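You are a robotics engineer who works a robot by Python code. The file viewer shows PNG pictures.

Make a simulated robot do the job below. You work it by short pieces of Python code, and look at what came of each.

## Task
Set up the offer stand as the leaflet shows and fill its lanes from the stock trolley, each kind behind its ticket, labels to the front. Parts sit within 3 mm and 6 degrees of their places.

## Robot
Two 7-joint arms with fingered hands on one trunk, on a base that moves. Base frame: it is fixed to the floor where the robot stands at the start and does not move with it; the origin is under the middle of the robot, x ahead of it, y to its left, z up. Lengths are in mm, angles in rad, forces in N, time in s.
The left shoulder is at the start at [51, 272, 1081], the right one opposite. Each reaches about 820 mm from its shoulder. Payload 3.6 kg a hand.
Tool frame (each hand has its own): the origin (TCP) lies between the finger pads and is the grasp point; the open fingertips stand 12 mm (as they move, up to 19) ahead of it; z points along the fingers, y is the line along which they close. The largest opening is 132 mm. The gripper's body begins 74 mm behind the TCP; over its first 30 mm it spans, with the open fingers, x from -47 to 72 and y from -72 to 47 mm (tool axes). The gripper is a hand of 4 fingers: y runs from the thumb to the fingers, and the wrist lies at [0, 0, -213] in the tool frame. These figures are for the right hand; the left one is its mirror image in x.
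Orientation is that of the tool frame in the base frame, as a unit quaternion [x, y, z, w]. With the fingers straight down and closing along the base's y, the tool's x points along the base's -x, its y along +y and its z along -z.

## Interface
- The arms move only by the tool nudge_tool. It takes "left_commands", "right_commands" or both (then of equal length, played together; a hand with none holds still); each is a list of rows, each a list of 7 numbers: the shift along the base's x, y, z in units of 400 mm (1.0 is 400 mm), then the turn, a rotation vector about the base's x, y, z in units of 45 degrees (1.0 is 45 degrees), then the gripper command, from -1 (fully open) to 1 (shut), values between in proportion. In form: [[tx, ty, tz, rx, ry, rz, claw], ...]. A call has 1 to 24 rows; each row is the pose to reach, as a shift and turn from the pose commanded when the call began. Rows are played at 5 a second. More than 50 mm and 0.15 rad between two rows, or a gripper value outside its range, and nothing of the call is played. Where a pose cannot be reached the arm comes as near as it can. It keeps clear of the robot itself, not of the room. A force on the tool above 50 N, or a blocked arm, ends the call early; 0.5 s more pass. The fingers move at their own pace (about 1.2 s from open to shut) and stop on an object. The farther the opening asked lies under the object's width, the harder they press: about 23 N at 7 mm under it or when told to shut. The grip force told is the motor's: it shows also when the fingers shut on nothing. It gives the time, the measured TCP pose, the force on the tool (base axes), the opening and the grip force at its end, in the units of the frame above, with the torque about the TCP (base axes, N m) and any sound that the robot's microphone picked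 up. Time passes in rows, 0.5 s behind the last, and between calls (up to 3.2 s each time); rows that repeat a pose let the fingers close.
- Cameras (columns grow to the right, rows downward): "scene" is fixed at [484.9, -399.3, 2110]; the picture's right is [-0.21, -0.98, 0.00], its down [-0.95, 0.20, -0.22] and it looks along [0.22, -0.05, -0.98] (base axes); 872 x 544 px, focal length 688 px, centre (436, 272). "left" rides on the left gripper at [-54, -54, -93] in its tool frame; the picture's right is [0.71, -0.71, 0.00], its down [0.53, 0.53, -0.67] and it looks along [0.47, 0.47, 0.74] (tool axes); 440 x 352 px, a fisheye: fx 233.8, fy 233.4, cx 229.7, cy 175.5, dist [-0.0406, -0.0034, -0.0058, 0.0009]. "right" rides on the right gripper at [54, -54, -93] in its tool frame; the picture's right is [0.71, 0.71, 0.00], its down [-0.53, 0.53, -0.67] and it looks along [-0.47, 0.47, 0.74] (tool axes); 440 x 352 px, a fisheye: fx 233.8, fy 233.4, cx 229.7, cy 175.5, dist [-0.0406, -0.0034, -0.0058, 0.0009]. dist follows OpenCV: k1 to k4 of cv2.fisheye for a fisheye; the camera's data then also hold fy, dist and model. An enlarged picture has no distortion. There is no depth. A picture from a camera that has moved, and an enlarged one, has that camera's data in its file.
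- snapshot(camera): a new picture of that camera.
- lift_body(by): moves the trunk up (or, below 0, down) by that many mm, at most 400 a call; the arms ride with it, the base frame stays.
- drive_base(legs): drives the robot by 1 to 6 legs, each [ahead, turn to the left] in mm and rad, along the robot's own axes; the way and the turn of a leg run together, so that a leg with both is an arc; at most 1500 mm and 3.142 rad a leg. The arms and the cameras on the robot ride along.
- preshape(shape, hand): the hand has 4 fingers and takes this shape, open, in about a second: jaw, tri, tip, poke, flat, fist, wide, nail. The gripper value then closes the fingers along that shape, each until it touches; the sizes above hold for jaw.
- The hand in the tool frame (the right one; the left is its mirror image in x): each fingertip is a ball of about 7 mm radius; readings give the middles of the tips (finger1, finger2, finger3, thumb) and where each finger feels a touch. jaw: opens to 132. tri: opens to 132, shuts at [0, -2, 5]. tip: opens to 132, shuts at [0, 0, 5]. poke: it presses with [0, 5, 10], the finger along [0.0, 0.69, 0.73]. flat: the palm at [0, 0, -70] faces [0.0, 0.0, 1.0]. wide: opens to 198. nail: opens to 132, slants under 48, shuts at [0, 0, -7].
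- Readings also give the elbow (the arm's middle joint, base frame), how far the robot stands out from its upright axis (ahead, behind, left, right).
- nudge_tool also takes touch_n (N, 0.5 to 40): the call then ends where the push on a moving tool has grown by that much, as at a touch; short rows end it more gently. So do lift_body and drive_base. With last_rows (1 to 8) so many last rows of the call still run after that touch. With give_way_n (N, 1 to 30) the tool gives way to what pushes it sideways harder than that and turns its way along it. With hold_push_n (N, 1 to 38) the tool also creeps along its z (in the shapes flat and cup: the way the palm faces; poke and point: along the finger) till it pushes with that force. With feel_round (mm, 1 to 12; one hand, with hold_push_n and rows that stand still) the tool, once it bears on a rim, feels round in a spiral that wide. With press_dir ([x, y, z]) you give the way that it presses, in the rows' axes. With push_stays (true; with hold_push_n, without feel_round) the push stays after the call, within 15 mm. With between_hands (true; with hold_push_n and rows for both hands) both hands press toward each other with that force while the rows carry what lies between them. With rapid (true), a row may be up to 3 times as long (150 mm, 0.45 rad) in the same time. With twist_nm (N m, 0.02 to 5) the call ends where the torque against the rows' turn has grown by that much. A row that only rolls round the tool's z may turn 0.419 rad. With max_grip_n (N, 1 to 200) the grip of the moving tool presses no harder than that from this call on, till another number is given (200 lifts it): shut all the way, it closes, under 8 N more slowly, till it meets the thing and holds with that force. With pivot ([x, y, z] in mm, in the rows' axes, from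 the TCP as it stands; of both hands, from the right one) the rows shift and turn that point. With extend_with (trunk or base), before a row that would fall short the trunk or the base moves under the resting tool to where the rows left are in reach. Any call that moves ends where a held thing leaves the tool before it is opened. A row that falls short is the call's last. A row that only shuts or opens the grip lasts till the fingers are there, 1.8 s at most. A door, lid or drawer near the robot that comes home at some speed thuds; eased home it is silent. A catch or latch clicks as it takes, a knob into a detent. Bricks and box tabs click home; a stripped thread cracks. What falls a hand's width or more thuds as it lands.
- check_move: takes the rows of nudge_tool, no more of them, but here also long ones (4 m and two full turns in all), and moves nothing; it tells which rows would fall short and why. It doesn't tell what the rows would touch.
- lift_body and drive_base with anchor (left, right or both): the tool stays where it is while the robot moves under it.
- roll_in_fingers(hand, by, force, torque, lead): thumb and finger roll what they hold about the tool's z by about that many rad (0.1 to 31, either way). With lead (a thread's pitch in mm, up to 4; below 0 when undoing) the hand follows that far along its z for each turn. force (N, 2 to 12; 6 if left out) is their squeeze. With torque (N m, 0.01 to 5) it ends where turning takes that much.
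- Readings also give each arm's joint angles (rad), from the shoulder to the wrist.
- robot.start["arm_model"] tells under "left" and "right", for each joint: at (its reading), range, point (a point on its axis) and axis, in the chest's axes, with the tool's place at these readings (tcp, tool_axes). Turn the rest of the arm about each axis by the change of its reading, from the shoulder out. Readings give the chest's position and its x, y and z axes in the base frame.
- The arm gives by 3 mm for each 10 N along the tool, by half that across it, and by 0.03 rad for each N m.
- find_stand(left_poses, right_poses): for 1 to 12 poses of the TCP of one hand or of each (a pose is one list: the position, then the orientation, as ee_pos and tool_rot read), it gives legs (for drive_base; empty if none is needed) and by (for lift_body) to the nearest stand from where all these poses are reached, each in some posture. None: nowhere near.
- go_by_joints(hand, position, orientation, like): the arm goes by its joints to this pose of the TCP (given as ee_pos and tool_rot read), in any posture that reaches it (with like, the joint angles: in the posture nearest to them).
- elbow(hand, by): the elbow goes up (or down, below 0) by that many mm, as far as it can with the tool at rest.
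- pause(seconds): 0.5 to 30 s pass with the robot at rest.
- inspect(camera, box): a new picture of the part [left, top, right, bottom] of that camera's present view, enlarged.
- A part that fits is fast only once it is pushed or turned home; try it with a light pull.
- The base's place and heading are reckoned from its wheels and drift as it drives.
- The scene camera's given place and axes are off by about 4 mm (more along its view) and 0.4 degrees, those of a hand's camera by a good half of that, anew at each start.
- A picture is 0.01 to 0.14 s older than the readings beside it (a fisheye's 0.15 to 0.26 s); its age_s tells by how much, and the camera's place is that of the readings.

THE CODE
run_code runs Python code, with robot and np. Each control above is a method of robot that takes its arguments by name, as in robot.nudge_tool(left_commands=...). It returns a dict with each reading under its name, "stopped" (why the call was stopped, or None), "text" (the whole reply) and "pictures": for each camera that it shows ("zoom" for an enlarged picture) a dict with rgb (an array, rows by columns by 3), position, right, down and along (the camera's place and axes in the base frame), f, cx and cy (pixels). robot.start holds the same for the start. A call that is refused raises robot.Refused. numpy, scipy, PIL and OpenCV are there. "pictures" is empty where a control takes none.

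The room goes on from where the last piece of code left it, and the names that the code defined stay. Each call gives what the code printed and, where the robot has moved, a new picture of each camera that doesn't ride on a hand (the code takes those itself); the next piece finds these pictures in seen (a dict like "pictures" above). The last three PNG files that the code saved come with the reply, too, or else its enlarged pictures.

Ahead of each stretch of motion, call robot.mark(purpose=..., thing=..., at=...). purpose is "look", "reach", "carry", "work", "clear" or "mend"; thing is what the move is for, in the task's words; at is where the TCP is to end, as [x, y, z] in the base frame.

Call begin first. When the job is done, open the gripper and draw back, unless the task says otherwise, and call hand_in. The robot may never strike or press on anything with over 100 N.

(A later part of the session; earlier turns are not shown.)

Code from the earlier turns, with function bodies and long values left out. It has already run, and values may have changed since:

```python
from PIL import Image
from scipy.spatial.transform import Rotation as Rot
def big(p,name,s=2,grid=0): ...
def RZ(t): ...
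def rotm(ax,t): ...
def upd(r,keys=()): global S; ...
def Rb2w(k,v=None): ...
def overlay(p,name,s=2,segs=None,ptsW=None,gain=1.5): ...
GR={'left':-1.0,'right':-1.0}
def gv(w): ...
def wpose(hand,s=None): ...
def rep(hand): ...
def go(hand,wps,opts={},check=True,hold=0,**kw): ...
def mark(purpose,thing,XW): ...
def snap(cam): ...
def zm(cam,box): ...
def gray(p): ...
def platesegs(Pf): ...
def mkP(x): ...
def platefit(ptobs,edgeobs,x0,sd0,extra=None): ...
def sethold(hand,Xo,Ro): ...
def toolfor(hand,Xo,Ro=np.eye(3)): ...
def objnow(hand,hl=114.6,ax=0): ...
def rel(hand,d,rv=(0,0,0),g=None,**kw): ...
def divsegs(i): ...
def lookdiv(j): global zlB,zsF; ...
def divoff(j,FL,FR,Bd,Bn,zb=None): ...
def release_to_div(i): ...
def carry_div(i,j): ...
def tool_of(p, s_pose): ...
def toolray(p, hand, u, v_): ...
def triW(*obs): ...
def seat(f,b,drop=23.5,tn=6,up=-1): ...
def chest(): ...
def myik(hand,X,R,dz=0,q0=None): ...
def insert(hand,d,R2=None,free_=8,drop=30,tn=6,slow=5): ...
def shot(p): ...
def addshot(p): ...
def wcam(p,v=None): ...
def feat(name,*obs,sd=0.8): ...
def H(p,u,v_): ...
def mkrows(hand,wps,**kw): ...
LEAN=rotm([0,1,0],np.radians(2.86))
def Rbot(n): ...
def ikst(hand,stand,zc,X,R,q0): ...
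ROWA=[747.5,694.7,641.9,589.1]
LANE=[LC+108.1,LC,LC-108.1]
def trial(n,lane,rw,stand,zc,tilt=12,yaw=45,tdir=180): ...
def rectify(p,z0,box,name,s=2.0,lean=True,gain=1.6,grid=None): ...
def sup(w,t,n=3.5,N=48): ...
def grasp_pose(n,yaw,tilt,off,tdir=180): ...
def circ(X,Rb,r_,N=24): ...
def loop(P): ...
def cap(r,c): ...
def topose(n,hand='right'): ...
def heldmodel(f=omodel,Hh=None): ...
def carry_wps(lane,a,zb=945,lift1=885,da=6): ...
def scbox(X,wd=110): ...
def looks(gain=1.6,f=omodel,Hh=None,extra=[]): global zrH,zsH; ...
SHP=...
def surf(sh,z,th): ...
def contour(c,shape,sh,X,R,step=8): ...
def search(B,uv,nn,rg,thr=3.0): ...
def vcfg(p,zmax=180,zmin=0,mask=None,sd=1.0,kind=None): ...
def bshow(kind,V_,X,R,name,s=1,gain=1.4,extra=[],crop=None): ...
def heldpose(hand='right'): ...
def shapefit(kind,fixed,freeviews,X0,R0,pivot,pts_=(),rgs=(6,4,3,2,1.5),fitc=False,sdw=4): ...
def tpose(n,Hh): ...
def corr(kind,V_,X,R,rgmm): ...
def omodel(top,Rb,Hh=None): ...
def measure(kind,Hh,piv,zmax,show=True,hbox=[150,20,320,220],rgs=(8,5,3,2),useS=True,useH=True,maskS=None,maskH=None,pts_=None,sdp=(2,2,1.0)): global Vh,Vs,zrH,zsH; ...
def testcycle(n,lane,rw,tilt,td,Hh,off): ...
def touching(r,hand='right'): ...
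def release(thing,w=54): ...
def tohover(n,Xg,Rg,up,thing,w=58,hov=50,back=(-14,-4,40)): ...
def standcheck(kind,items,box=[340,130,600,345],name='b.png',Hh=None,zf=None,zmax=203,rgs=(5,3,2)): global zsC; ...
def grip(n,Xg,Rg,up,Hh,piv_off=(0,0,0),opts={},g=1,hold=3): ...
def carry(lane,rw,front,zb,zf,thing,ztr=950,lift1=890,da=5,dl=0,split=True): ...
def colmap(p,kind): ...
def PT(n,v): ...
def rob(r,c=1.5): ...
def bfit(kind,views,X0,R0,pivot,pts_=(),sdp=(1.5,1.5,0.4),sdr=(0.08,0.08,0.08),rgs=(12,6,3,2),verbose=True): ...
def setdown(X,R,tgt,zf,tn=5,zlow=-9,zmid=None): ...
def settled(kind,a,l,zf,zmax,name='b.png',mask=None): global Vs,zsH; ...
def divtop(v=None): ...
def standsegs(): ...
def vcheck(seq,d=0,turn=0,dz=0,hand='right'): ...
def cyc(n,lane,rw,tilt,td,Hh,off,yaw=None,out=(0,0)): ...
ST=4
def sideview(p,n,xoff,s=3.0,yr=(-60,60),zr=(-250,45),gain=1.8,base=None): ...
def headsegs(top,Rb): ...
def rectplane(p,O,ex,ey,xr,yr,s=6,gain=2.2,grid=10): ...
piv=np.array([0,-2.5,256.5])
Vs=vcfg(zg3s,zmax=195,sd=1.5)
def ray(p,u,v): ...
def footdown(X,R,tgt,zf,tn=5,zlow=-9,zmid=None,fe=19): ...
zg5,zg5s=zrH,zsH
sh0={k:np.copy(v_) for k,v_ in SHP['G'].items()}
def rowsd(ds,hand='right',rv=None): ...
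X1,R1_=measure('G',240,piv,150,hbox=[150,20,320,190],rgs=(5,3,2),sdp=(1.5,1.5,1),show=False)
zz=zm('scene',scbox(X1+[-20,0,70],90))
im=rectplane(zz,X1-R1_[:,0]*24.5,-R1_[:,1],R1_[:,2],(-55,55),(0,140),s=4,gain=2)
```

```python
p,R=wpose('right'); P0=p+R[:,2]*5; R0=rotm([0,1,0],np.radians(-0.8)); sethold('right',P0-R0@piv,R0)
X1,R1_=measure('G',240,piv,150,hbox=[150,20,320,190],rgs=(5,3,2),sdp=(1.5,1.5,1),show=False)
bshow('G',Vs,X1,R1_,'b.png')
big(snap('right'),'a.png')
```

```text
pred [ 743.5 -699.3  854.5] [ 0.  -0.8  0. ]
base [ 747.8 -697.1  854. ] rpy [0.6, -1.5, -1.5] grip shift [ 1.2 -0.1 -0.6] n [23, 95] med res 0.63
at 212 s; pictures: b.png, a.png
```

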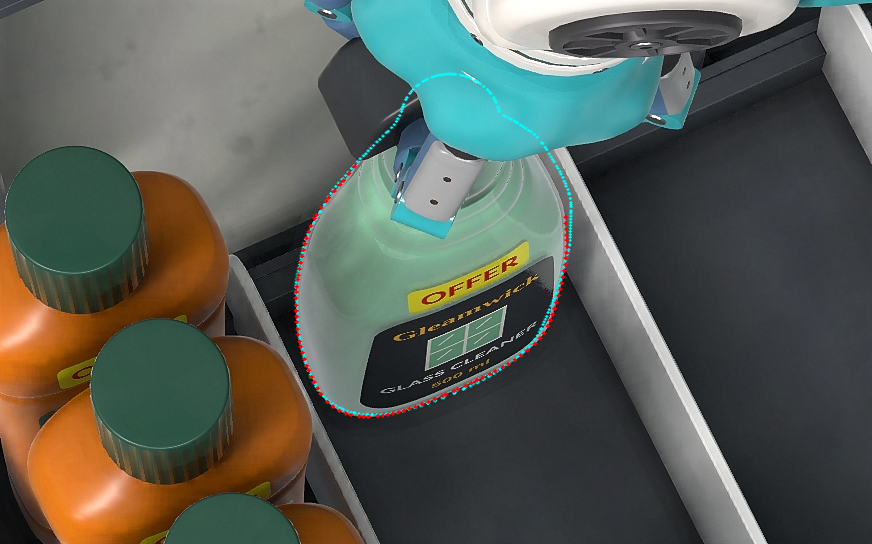

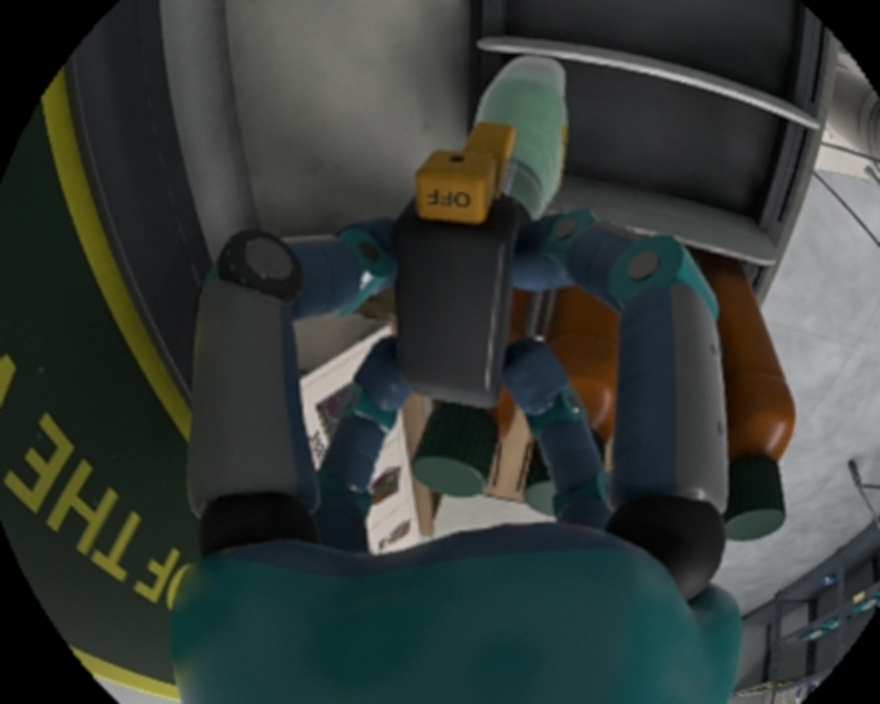

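```python
p,R=wpose('right'); mark('clear','green spray bottle',p+[-20,0,60])
r=upd(robot.nudge_tool(right_commands=[rw[:6]+[gv(53)] for rw in rowsd([[0,0,0.5],[0,0,0.5],[0,0,0.5]])])); GR['right']=gv(53); rep('right')
```

```text
right W [ 741.5 -701.8 1112.7] yaw 45.23 zaxis [ 262.   34. -964.] F [ 0.2 -0.   0.7] M [ 5. 19. 20.] w 51.8 gf 0.1 t 214.2
   left_mean force: [-0.54, 0.27, -0.1]
   right_mean force: [0.29, -0.05, -0.26]
at 214 s; pictures: scene
```

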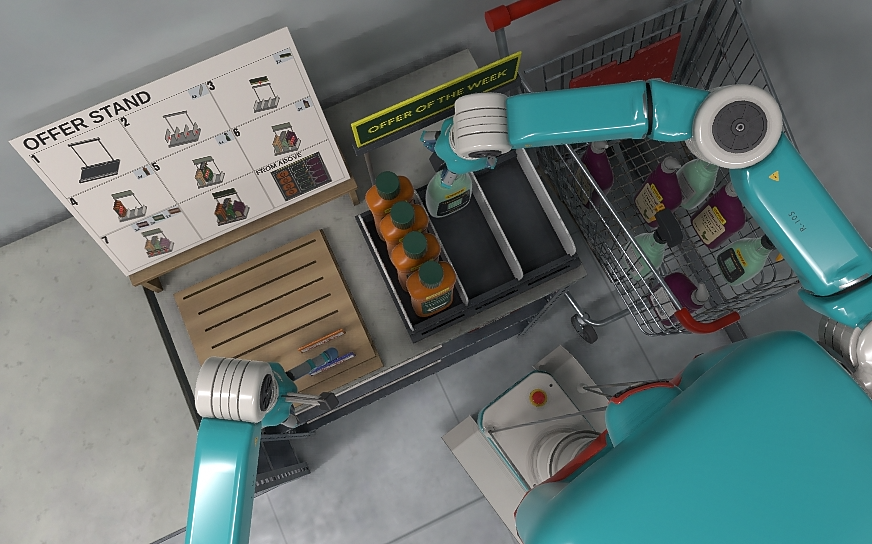

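```python
X1,R1_=settled('G',747.5,-697.5,853.5,150)
big(snap('right'),'a.png')
```

```text
base [ 748.3 -697.5  853.5] rpy [0.2, -0.8, -0.3] grip shift [ 0.8  0.  -0. ] n [98] med res 0.62
at 214 s; pictures: b.png, a.png
```

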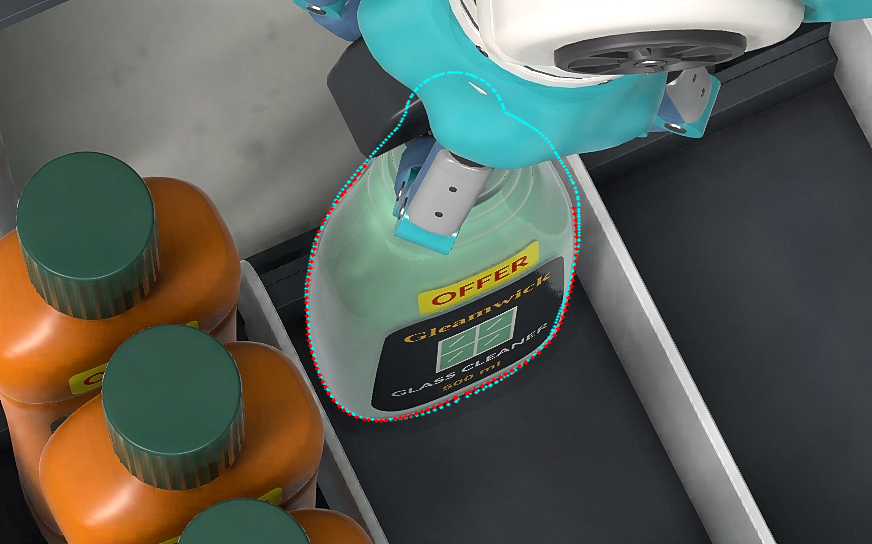

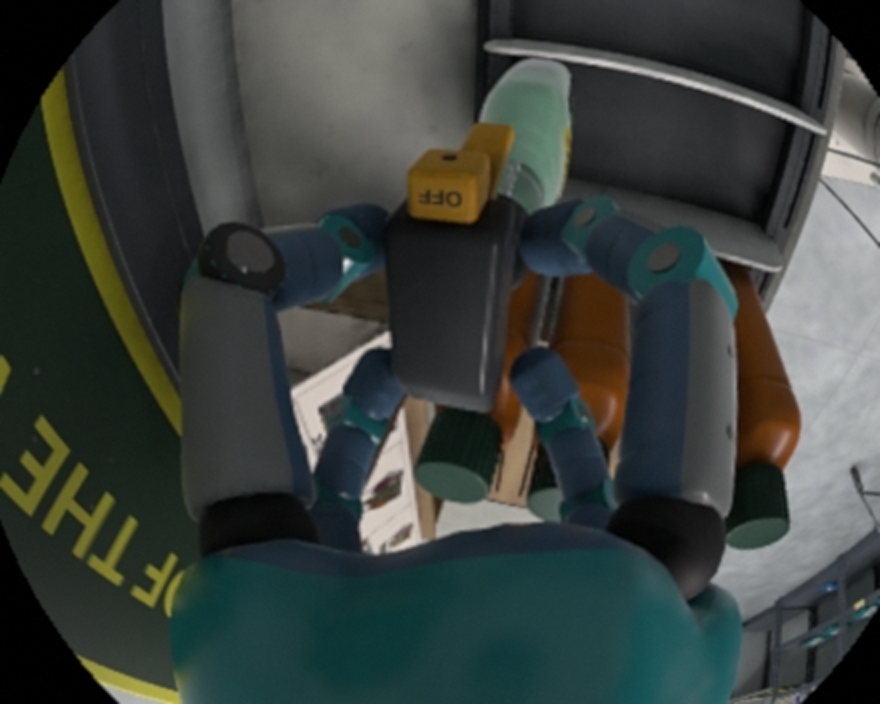

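```python
r=upd(robot.nudge_tool(right_commands=rowsd([[0,0,5],[0,0,10],[-1,0,15],[-3,0,20]]),touch_n=3)); rep('right')
assert r['stopped'] is None
n='G3'
Xg,Rg,up=grasp_pose(n,45,9,[0,-2.5,16.5])
r=tohover(n,Xg,Rg,up,'green spray bottle',w=66,hov=50,back=(-22,-2,25))
```

```text
right W [ 738.7 -701.3 1132.7] yaw 44.96 zaxis [ 264.   30. -964.] F [-0.9  0.2 -0.1] M [-5. 22. 20.] w 51.7 gf 0.2 t 215.5
right W [  633.5 -1246.6   896.7] yaw 134.58 zaxis [ -57.  158. -986.] F [ 0.6 -1.1  0.9] M [-27. -24.  10.] w 65.3 gf 0.1 t 219.4
at 219 s; pictures: scene
```

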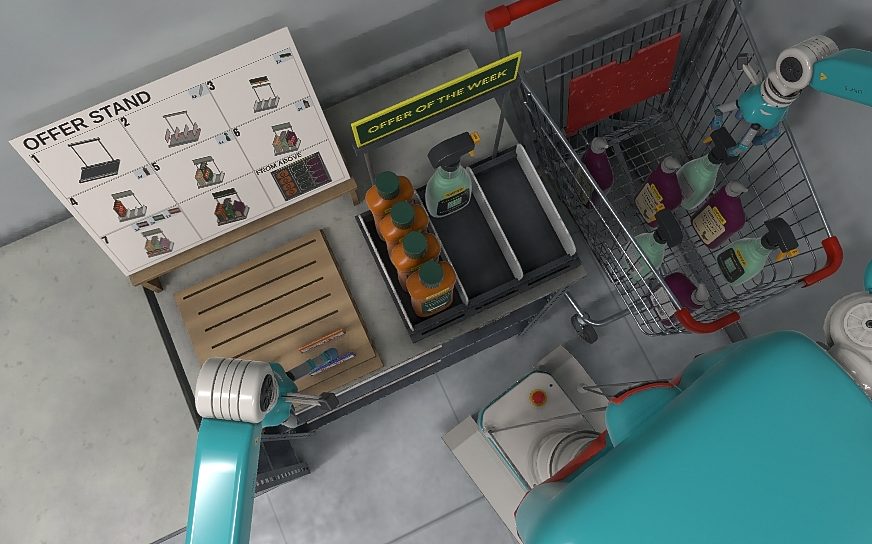

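```python
def headsegs(top,Rb):
    Q=lambda p:top+Rb@np.array(p,float); sg=[]
    for x in (12.5,-12.5):
        c=[(x,-35,10),(x,-35,27),(x,10,30.5),(x,25,24),(x,33,2)]
        sg+=[(Q(c[i]),Q(c[(i+1)%5])) for i in range(5)]
    sg+=[(Q((12.5,-35,27)),Q((-12.5,-35,27))),(Q((12.5,33,2)),Q((-12.5,33,2))),(Q((0,-35,29)),Q((0,-45,29)))]
    return sg
def checkhead(top,Rb):
    a=zm('right',[180,60,300,190]); overlay(a,'a.png',2,headsegs(top,Rb),gain=1.8)
    b=zm('scene',scbox(top+[0,0,0],90)); overlay(b,'b.png',1,headsegs(top,Rb),gain=2); return a,b
top=cap(2,2); Rb=Rbot(n)
zg6,zg6s=checkhead(top,Rb)
```

```text
at 219 s; pictures: a.png, b.png
```

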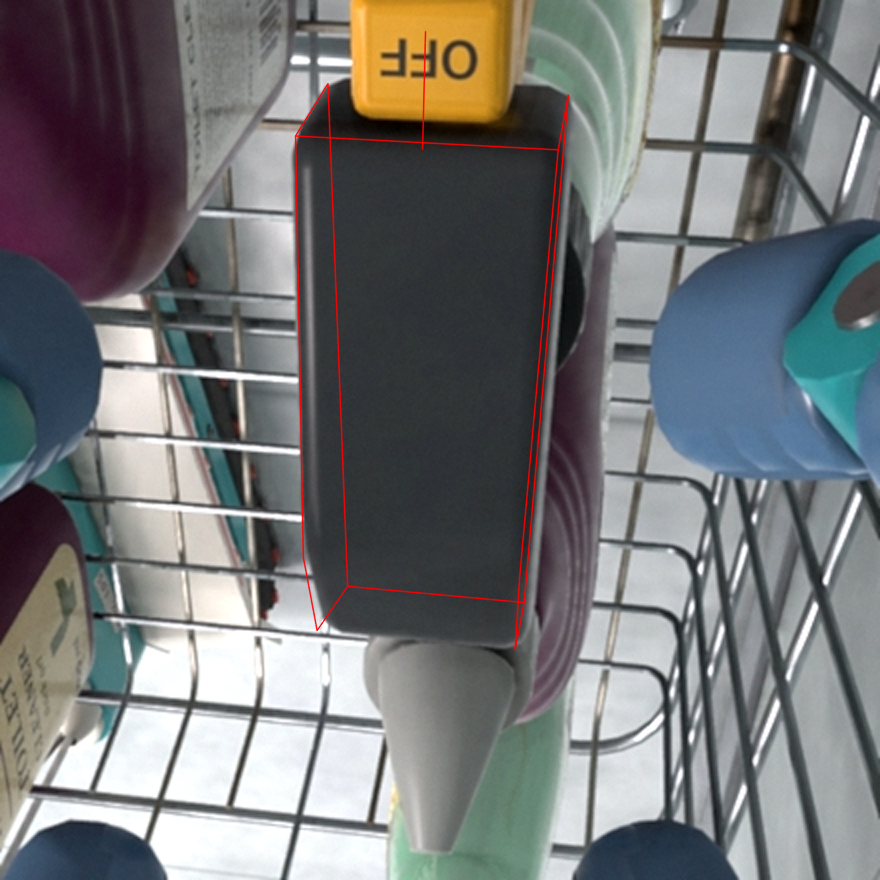

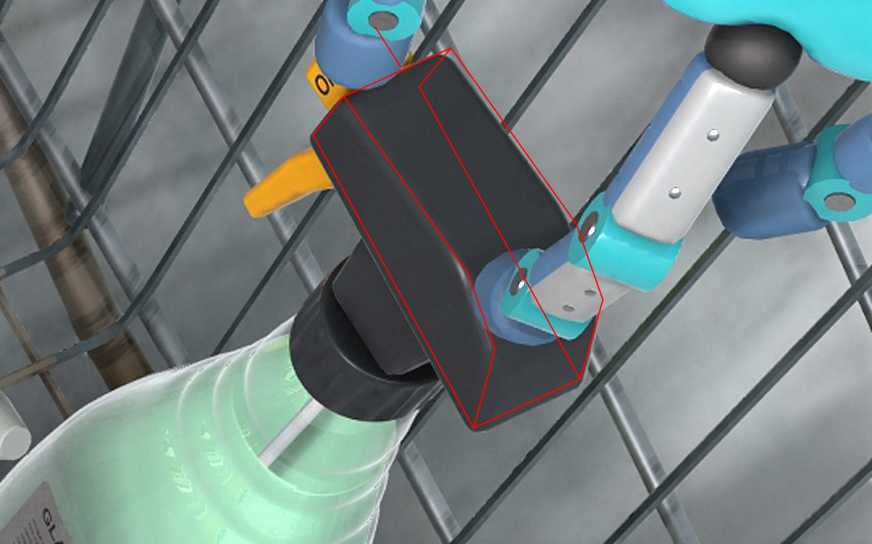

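```python
zq=zm('scene',scbox([747.5,-697.5,990],170))
Xq=np.array([747.5,-697.5,853.5]); Vq=vcfg(zq,zmax=150,sd=1.5)
X,R=bfit('G',[Vq],Xq,np.eye(3),[0,0,0],sdp=(4,4,0.2),sdr=(0.002,0.002,0.08),rgs=(5,3,2))
bshow('G',Vq,X,R,'a.png',extra=headsegs(X+[0,0,240],R))
zq2=zm('scene',scbox([747.5,-697.5,1110],70)); overlay(zq2,'b.png',1,headsegs(X+[0,0,240],R),gain=2)
```

```text
base [ 748.3 -697.3  853.5] rpy [-0.0, -0.0, -1.5] grip shift [ 0.8  0.2 -0. ] n [95] med res 0.61
at 219 s; pictures: a.png, b.png
```

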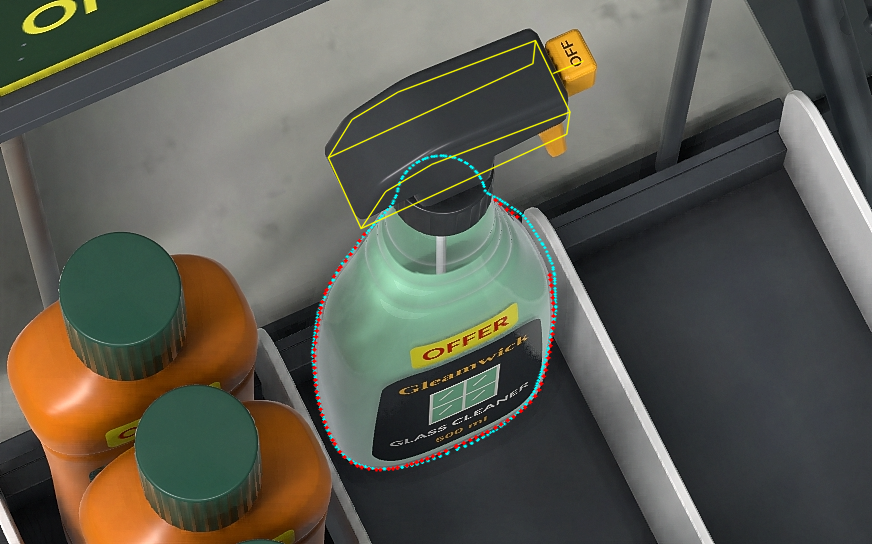

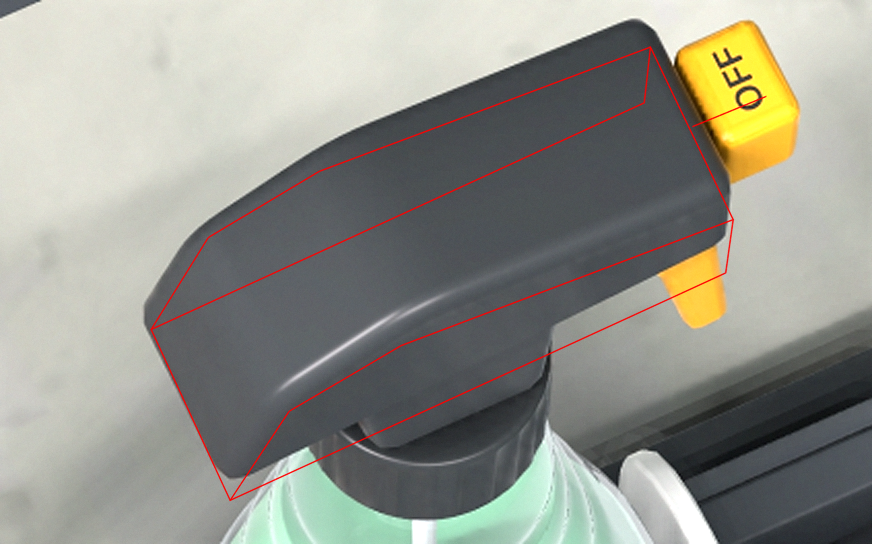

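```python
zo=zm('scene',scbox([720,-620,1090],120))
sg=headsegs(np.array([751.5,-697.3,1093.5]),RZ(0))
for (a_,l_) in [(747.8,-589.4),(694.5,-590.2)]:
    th=np.linspace(0,2*np.pi,25); C=np.stack([a_+19*np.cos(th),l_+19*np.sin(th),np.full(25,1093.)],1); sg+=[(C[i],C[i+1]) for i in range(24)]
overlay(zo,'a.png',1,sg,gain=1.8)
overlay(zsH,'b.png',1,headsegs(np.array([751.5,-697.3,1093.5]),RZ(0)),gain=1.8)
```

```text
at 219 s; pictures: a.png, b.png
```

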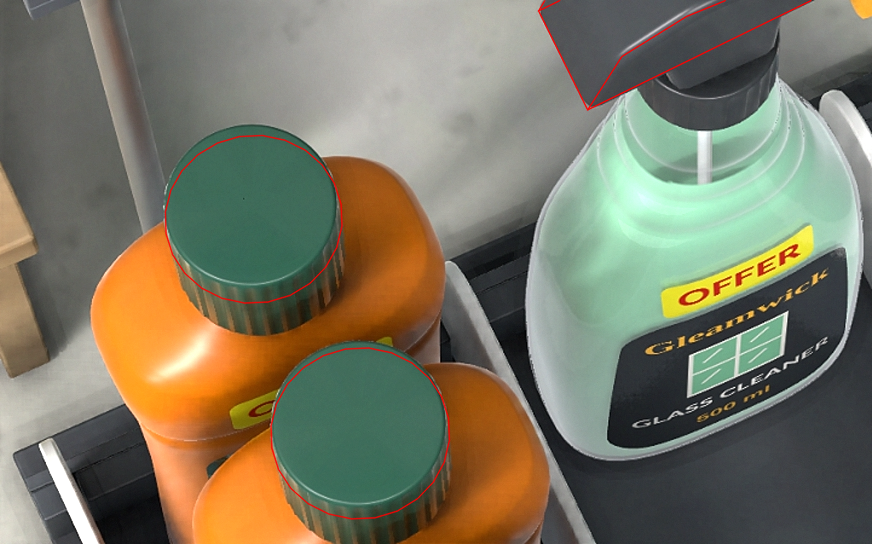

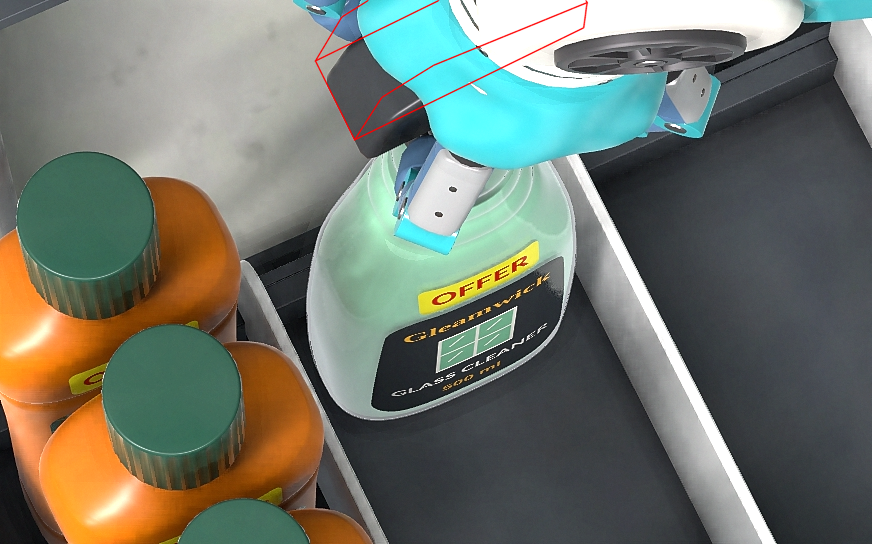

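```python
z3=zm('scene',scbox(cap(2,2)+[0,0,-120],150)); z1=zm('scene',scbox(cap(0,2)+[0,0,-120],150))
Xg3,Rg3=tpose('G3',240)
Vq=vcfg(zq,zmax=195,sd=1.5); V3=vcfg(z3,zmax=195,sd=1.5)
# pose of G4 when its foot first touched (zg5): from the hand
Xf=np.array([747.1+2,-699.9,856.6]); Rf=Rot.from_euler('xyz',[-0.1,-6.9,-0.5],degrees=True).as_matrix()
Vh=vcfg(zg5,zmax=150); Vs=vcfg(zg5s,zmax=150,sd=1.5)
SHP['G']={k:np.copy(v_) for k,v_ in sh0.items()}
X,R=shapefit('G',[(Vq,np.array([751.5,-697.3,853.5]),RZ(0)),(V3,Xg3,Rg3)],[Vh,Vs],Xf,Rf,piv,rgs=(5,4,3,2))
bshow('G',Vq,np.array([751.5,-697.3,853.5]),RZ(0),'a.png'); bshow('G',V3,Xg3,Rg3,'b.png'); bshow('G',Vh,X,R,'c.png',2);
```

```text
{'z': array([ -2.8,   1.2,   9.2,  37.8,  79.3, 110. , 135. , 160. , 180. , 200. , 205. ]), 'w': array([71.2, 79.5, 83.5, 85.9, 85.8, 76.8, 60.8, 43.6, 36.5, 29. , 28.8]), 't': array([39.9, 46.4, 51.1, 52. , 50.7, 49. , 42.1, 35.7, 29.7, 26.6, 26.9]), 'c': array([-0., -0., -0., -0., -0., -0., -0., -0., -0.,  0.,  0.]), 'n': np.float64(2.757055507374052)} n [99, 92, 55, 82] med 0.43
base [ 749.5 -701.2  858. ] [-0.4 -7.3  0.7] [-1.5 -0.7  1.2]
at 219 s; pictures: a.png, b.png, c.png
```

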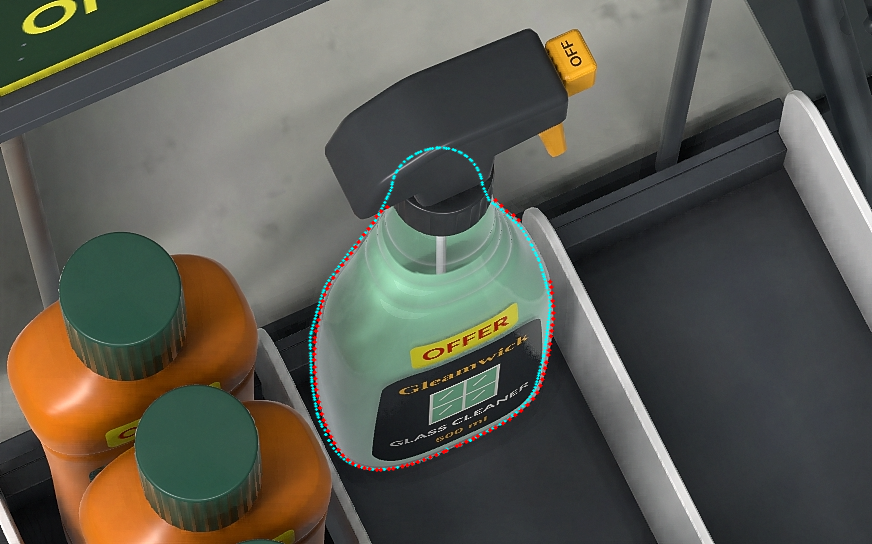

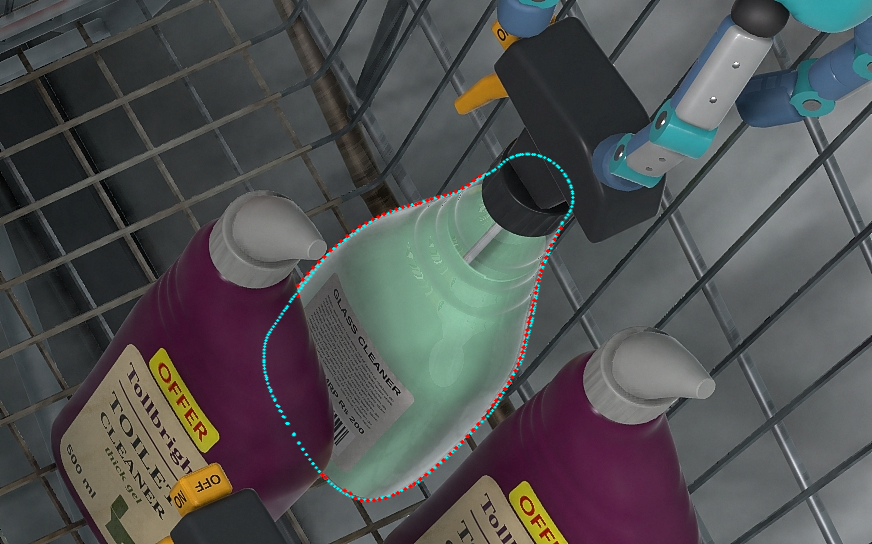

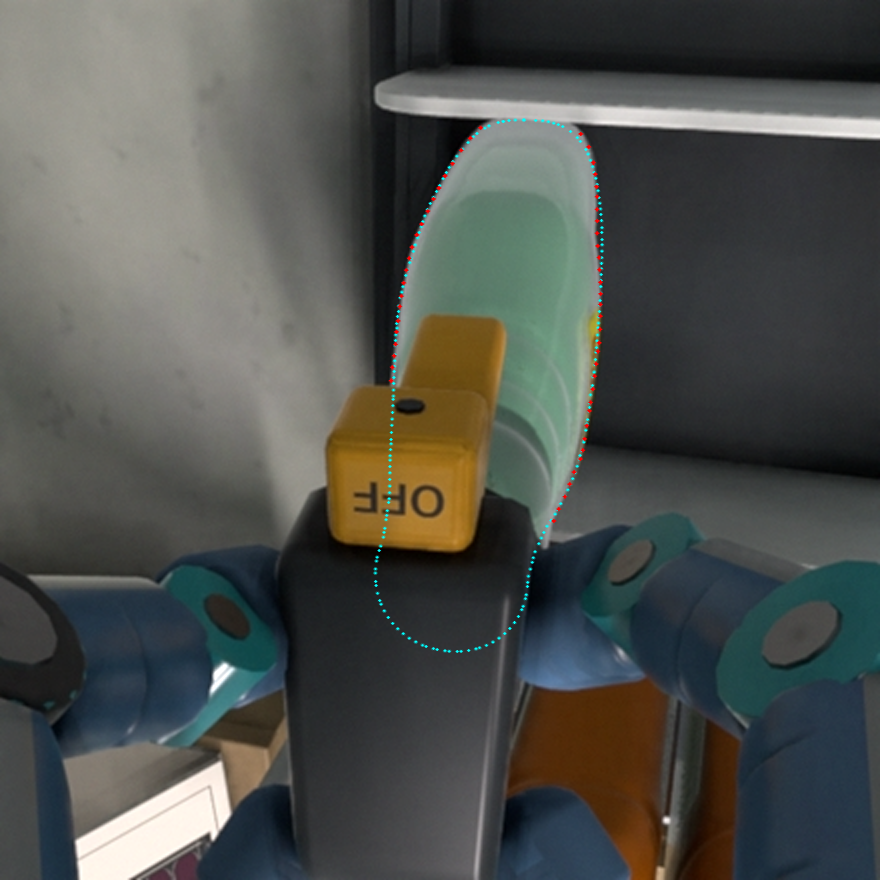

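```python
ROWG=[751.5,697.0,643.0,589.7]
r=grip(n,Xg,Rg,up,240)
sethold('right',top-Rb[:,2]*240,Rb)
def carryG(rw,swing=3.5,zb=27,front=14,out=(-10,30,0),lift1=890,lane=1,thing='green spray bottle',ztr=952,H=256.5):
    X,Ro=heldpose(); u=LEAN[:,2]; a=ROWA[rw]+2-front-H*np.radians(swing)
    mark('carry',thing,toolfor('right',[ROWA[rw],LANE[lane],853])[0])
    A1=X+u*((lift1-X[2])/u[2]); A2=X+u*((960-X[2])/u[2])+np.array(out)
    w=[toolfor('right',A1,Ro),toolfor('right',A2,Ro),toolfor('right',[a-6,LANE[lane]+2,ztr]),toolfor('right',[a,LANE[lane]+2,853+zb])]
    if len(mkrows('right',w,step=47,rstep=0.14,blend=30))<=24: return go('right',w,step=47,rstep=0.14,blend=30)
    go('right',w[:-1],step=47,rstep=0.14,blend=40); return go('right',w[-1:],step=25)
r=carryG(1)
```

```text
right W [  631.7 -1244.4   849.7] yaw 134.51 zaxis [ -50.  154. -987.] F [ 0.8  0.1 -0.7] M [ 24.  14. -10.] w 65.3 gf 0.0 t 220.7
right W [  630.8 -1246.8   849.2] yaw 134.45 zaxis [ -52.  142. -988.] F [-0.9 -0.7  0.1] M [-422.   45.  -10.] w 40.5 gf 23.1 t 223.2
   left_mean force: [-0.08, 0.07, -0.25]
   right_mean force: [-0.1, -0.13, -0.05]
   right_touch: [[23.7, -3.4, 10.0], [-3.8, 25.3, 11.0], [-21.1, 2.4, 4.0], [1.8, -21.3, 3.3]]
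right W [ 667.  -697.  1141.5] yaw 44.66 zaxis [ 154.   -5. -988.] F [ 0.1 -0.  -5.9] M [ 17. 109.   0.] w 39.6 gf 22.9 t 228.8
   right_touch: [[22.4, -3.4, 8.3], [-3.4, 22.6, 8.2], [-21.1, 2.2, 5.6], [2.3, -21.6, 4.0]]
at 229 s; pictures: scene
```

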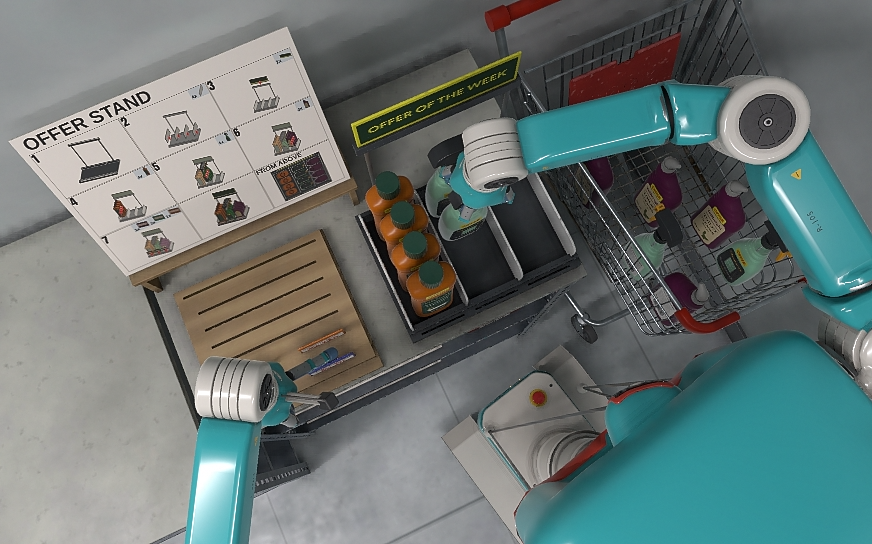

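```python
def measG(sw,show=True,**kw):
    X,R=heldpose(); P0=X+R@piv; R0=rotm([0,1,0],np.radians(-sw))@R; sethold('right',P0-R0@piv,R0)
    return measure('G',240,piv,150,hbox=[150,20,320,190],rgs=kw.pop('rgs',(6,4,3,2)),sdp=(1.5,1.5,1),show=show,**kw)
X1,R1_=measG(3.5)
```

```text
pred [ 687.4 -697.2  879.9] [-0.5 -4.2  0.1]
base [ 695.1 -696.5  881.2] rpy [-0.3, -6.1, 0.3] grip shift [-0.8 -0.2  0.6] n [56, 87] med res 0.42
at 229 s; pictures: a.png, b.png
```

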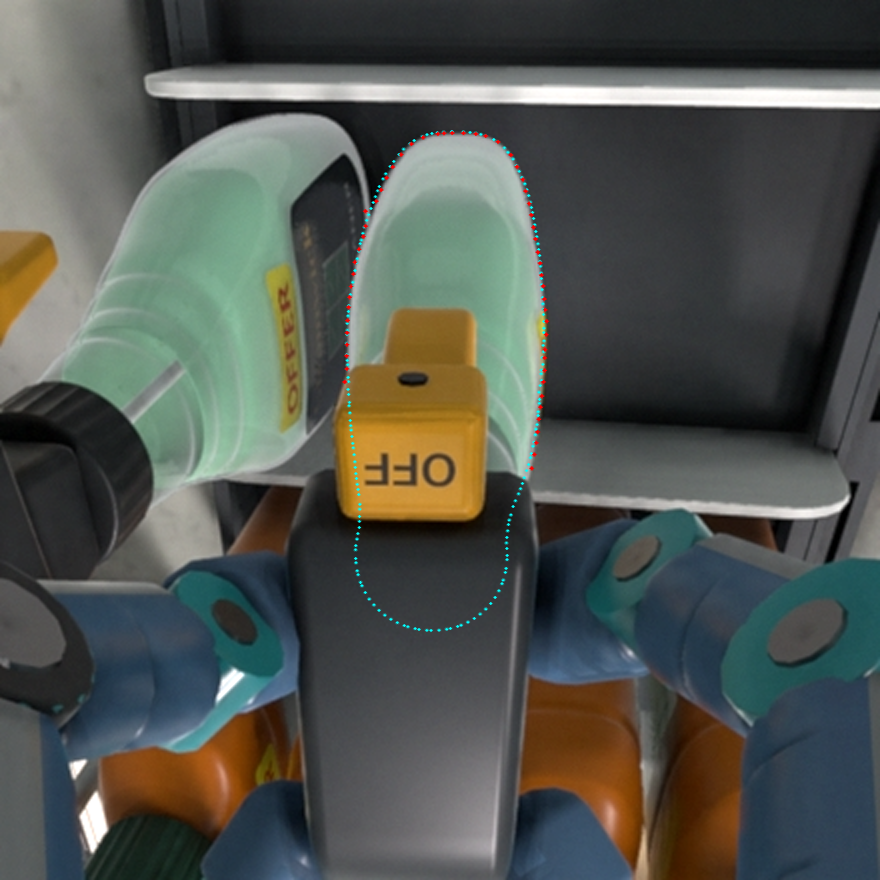

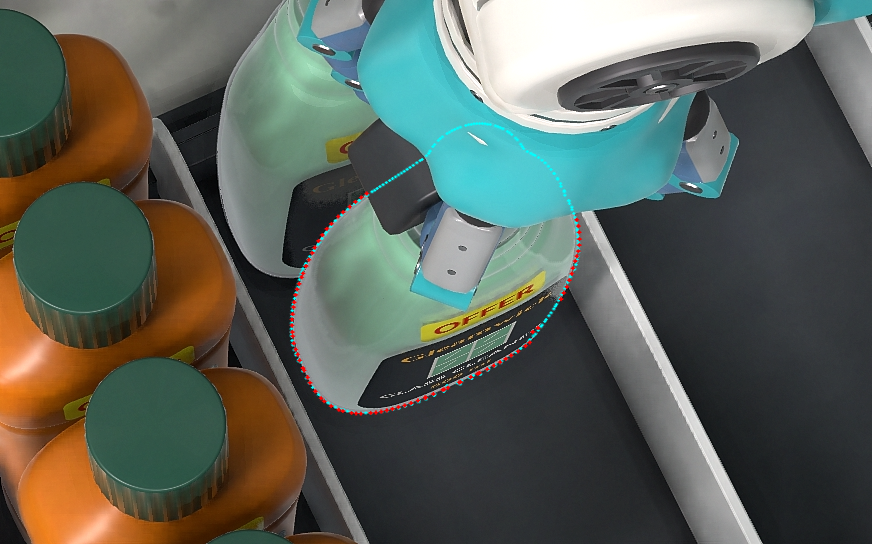

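```python
def footdown(X,R,tgt,zf,tn=6,zlow=-9,zmid=None,fe=20):
    sethold('right',X,R); e=Rot.from_matrix(R).as_euler('xyz'); Rt=rotm([0,1,0],e[1]); s=np.sign(e[1])
    E=np.array([s*fe,0,0.]); B=lambda z:np.array([tgt[0],tgt[1],z])+E-Rt@E
    z1=zf+7 if zmid is None else zmid
    rows=mkrows('right',[toolfor('right',B(z1),Rt)],step=5,ease=False); rows+=[rows[-1]]
    for z in np.arange(z1-3,zf+zlow-0.1,-3): rows+=[mkrows('right',[toolfor('right',B(z),Rt)],ease=False)[-1]]
    r=upd(robot.nudge_tool(right_commands=rows,touch_n=tn)); rep('right')
    X,R=heldpose(); print('held base now',X,'edge',X+R@E); return r
r=footdown(X1,R1_,[ROWG[1]-0.5,LANE[1]],853.5)
```

```text
STOPPED: stopped in row 10 (right hand): the force on the tool changed by as much as was asked; the commanded pose now lies on the row's line, as far along as the tool got
right W [ 668.2 -696.9 1117.8] yaw 44.14 zaxis [ 156.    5. -988.] F [ 0.   0.  -3.6] M [ 27. 107. -20.] w 39.3 gf 22.3 t 231.3
   right_touch: [[22.6, -3.6, 8.2], [-3.2, 22.7, 8.1], [-20.2, 2.0, 5.7], [1.6, -20.8, 4.5]]
held base now [ 696.6 -693.6  857.6] edge [ 676.7 -693.6  855.4]
at 231 s; pictures: scene
```

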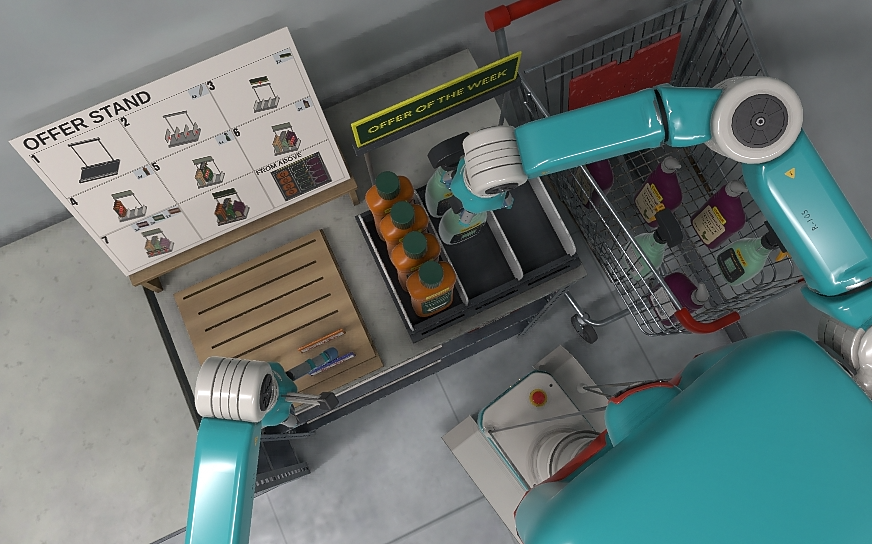

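```python
X1,R1_=measure('G',240,piv,150,hbox=[150,20,320,190],rgs=(4,3,2),sdp=(1.5,1.5,1))
```

```text
pred [ 696.6 -693.6  857.6] [ 0.4 -6.2 -0.2]
base [ 693.9 -697.1  857.5] rpy [-0.3, -5.7, 0.2] grip shift [-0.5 -0.5  0.2] n [55, 85] med res 0.27
at 231 s; pictures: a.png, b.png
```

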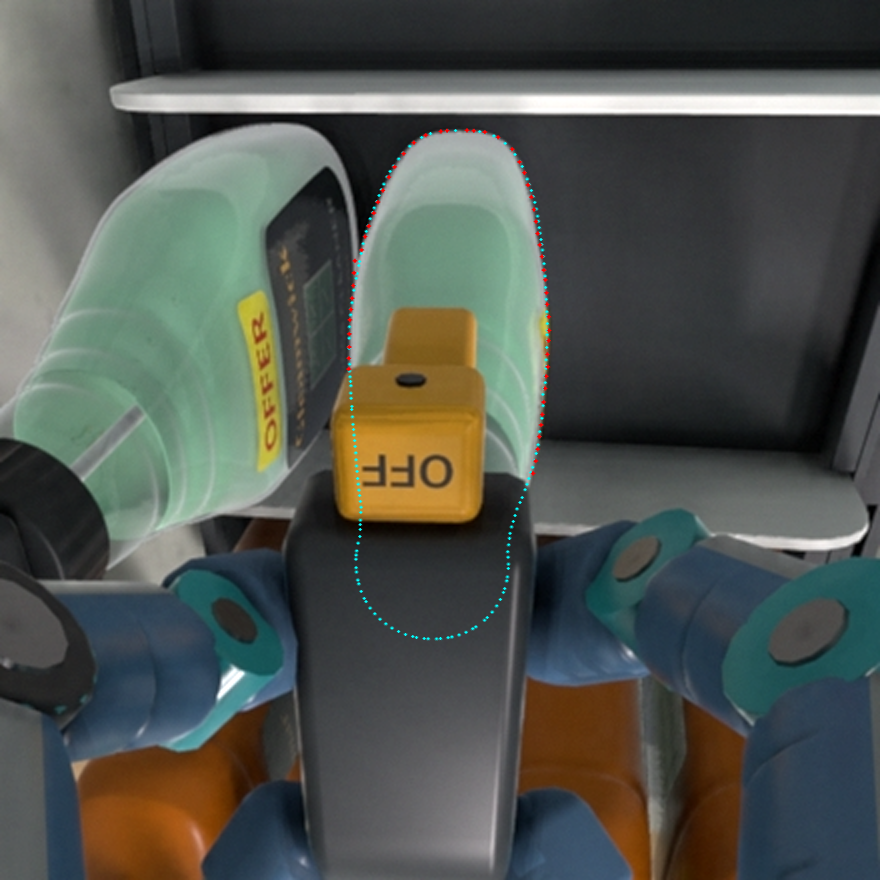

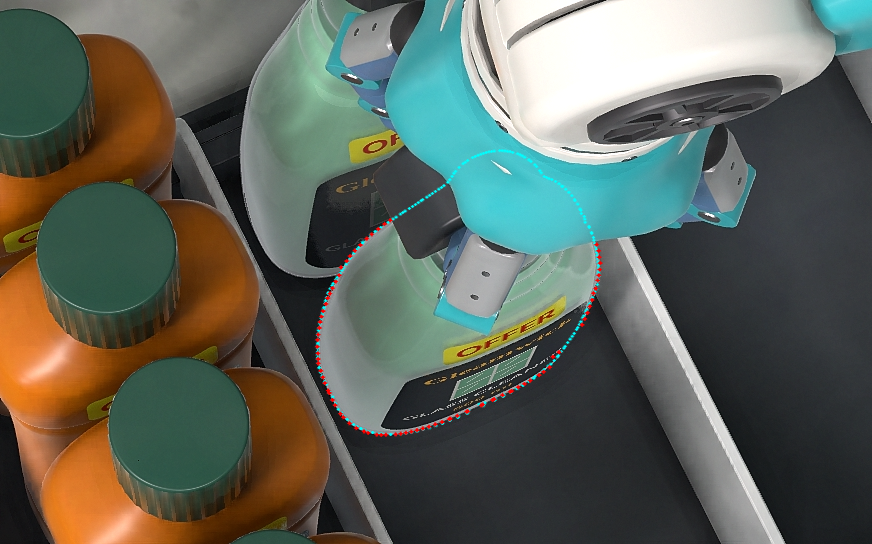

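```python
r=upd(robot.nudge_tool(right_commands=rowsd([[1.5,0,1.2],[2.3,0,0.5],[3,0,-1.3],[7,0,-1.6],[12,0,-1.8],[17,0,-2],[22,0,-2.2],[26,0,-2.4],[28.5,0,-2.6],[28.5,0,-2.6]]),touch_n=14)); rep('right')
```

```text
right W [ 692.4 -699.6 1117. ] yaw 44.32 zaxis [ 137.    6. -991.] F [-2.6 -0.8  3.4] M [-22. 686.  50.] w 38.7 gf 22.6 t 233.8
   right_touch: [[22.7, -4.6, 10.5], [-4.3, 23.5, 10.2], [-22.5, 2.4, 5.1], [1.5, -22.4, 5.1]]
at 234 s; pictures: scene
```

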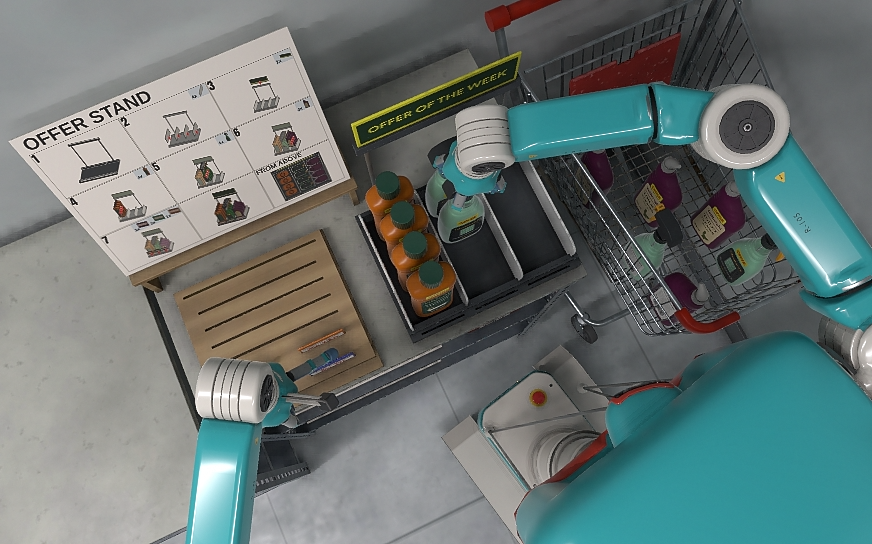

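```python
def measUp(lean=0.5,show=True):
    p,R=wpose('right'); P0=p+R[:,2]*5; R0=rotm([0,1,0],np.radians(-lean)); sethold('right',P0-R0@piv,R0)
    return measure('G',240,piv,150,hbox=[150,20,320,190],rgs=(5,3,2),sdp=(1.5,1.5,1),show=show)
X1,R1_=measUp()
```

```text
pred [ 695.3 -697.   855.6] [-0.  -0.5 -0. ]
base [ 695.7 -697.4  855.6] rpy [-0.1, -0.2, 0.3] grip shift [ 1.7 -0.   0. ] n [55, 111] med res 0.35
at 234 s; pictures: a.png, b.png
```

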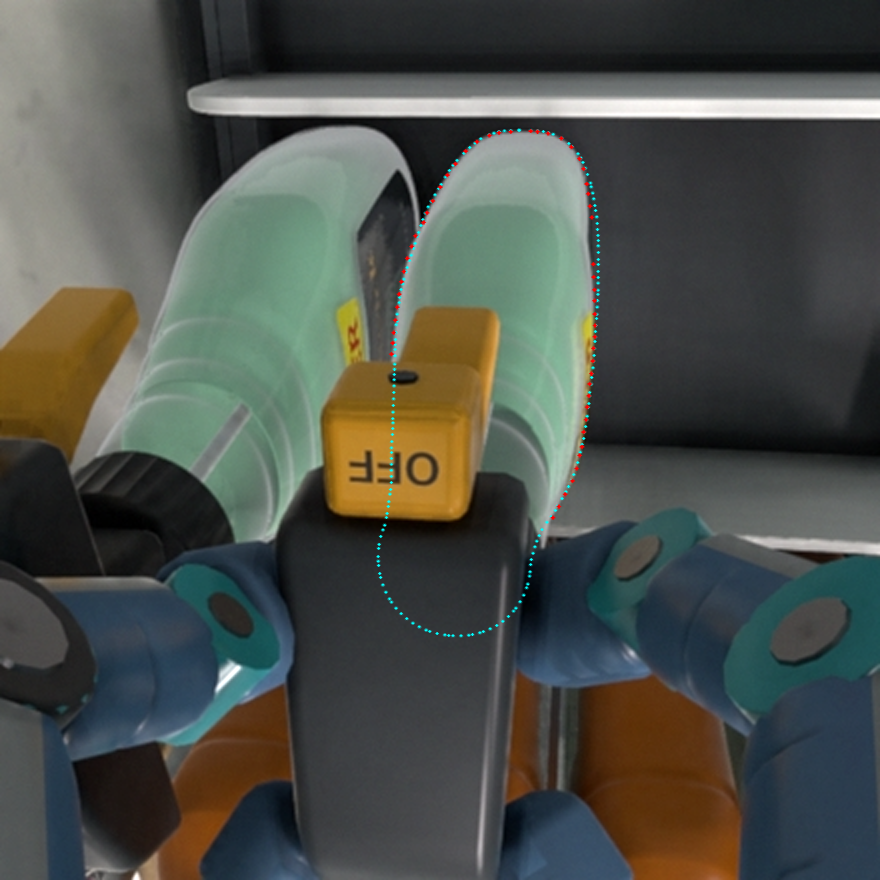

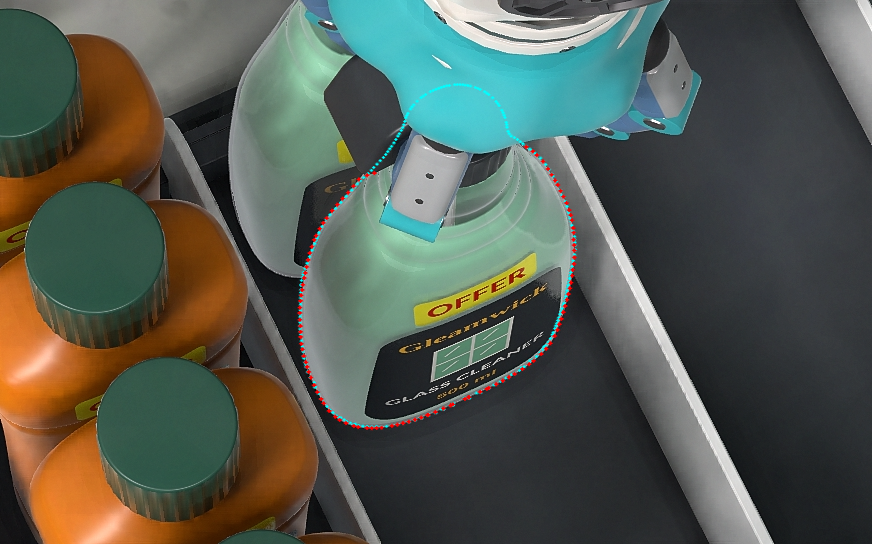

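```python
def relG(w=51,d=(-2,0,2),thing='green spray bottle'):
    p,R=wpose('right'); mark('clear',thing,p+[-20,0,60]); d=np.array(d,float)
    r=upd(robot.nudge_tool(right_commands=[rw[:6]+[gv(w)] for rw in rowsd([d*0.5,d,d])])); GR['right']=gv(w); rep('right')
    assert not touching(r),r['right_touch']
    return r
r=relG()
n='G2'
Xg,Rg,up=grasp_pose(n,45,9,[0,-2.5,16.5])
def tohover2(n,Xg,Rg,up,thing,w=66,hov=50,zc=None):
    p,R=wpose('right'); mark('reach',thing,Xg)
    wp=[(p+[0,0,14],R),(p+[-5,0,34],R),(p+[-22,-35,65],R),(Xg+up*(200 if zc is None else zc)+[0,10,0],Rg,gv(w)),(Xg+up*hov,Rg,gv(w))]
    return go('right',wp,step=47,rstep=0.14,blend=30)
r=tohover2(n,Xg,Rg,up,'green spray bottle')
```

```text
right W [ 693.8 -699.1 1115.6] yaw 44.13 zaxis [ 158.    3. -987.] F [-0.2  0.   0. ] M [  5. -22.   0.] w 52.4 gf 0.1 t 234.9
right W [  534.7 -1062.4   903.9] yaw 134.61 zaxis [ -47.  155. -987.] F [0.3 0.7 0.4] M [  0.   0. -20.] w 65.9 gf 0.0 t 239.3
at 239 s; pictures: scene
```

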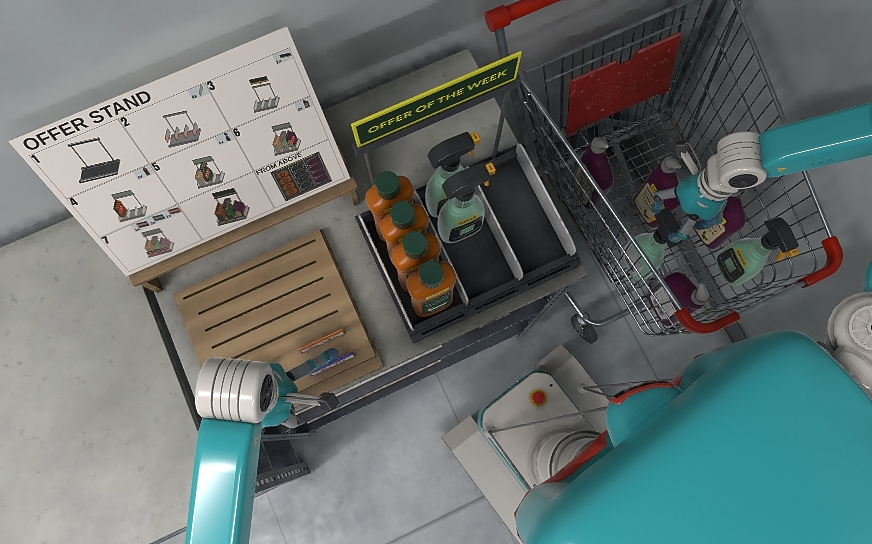

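```python
top=cap(1,0); Rb=Rbot(n)
zg7,zg7s=checkhead(top,Rb)
zq=zm('scene',scbox([700,-697.5,1010],190)); overlay(zq,'c.png',1,headsegs(np.array([751.5,-697.3,1094]),RZ(0))+headsegs(np.array([695.7,-697.4,1094]),RZ(0)),gain=1.7)
```

```text
at 239 s; pictures: a.png, b.png, c.png
```

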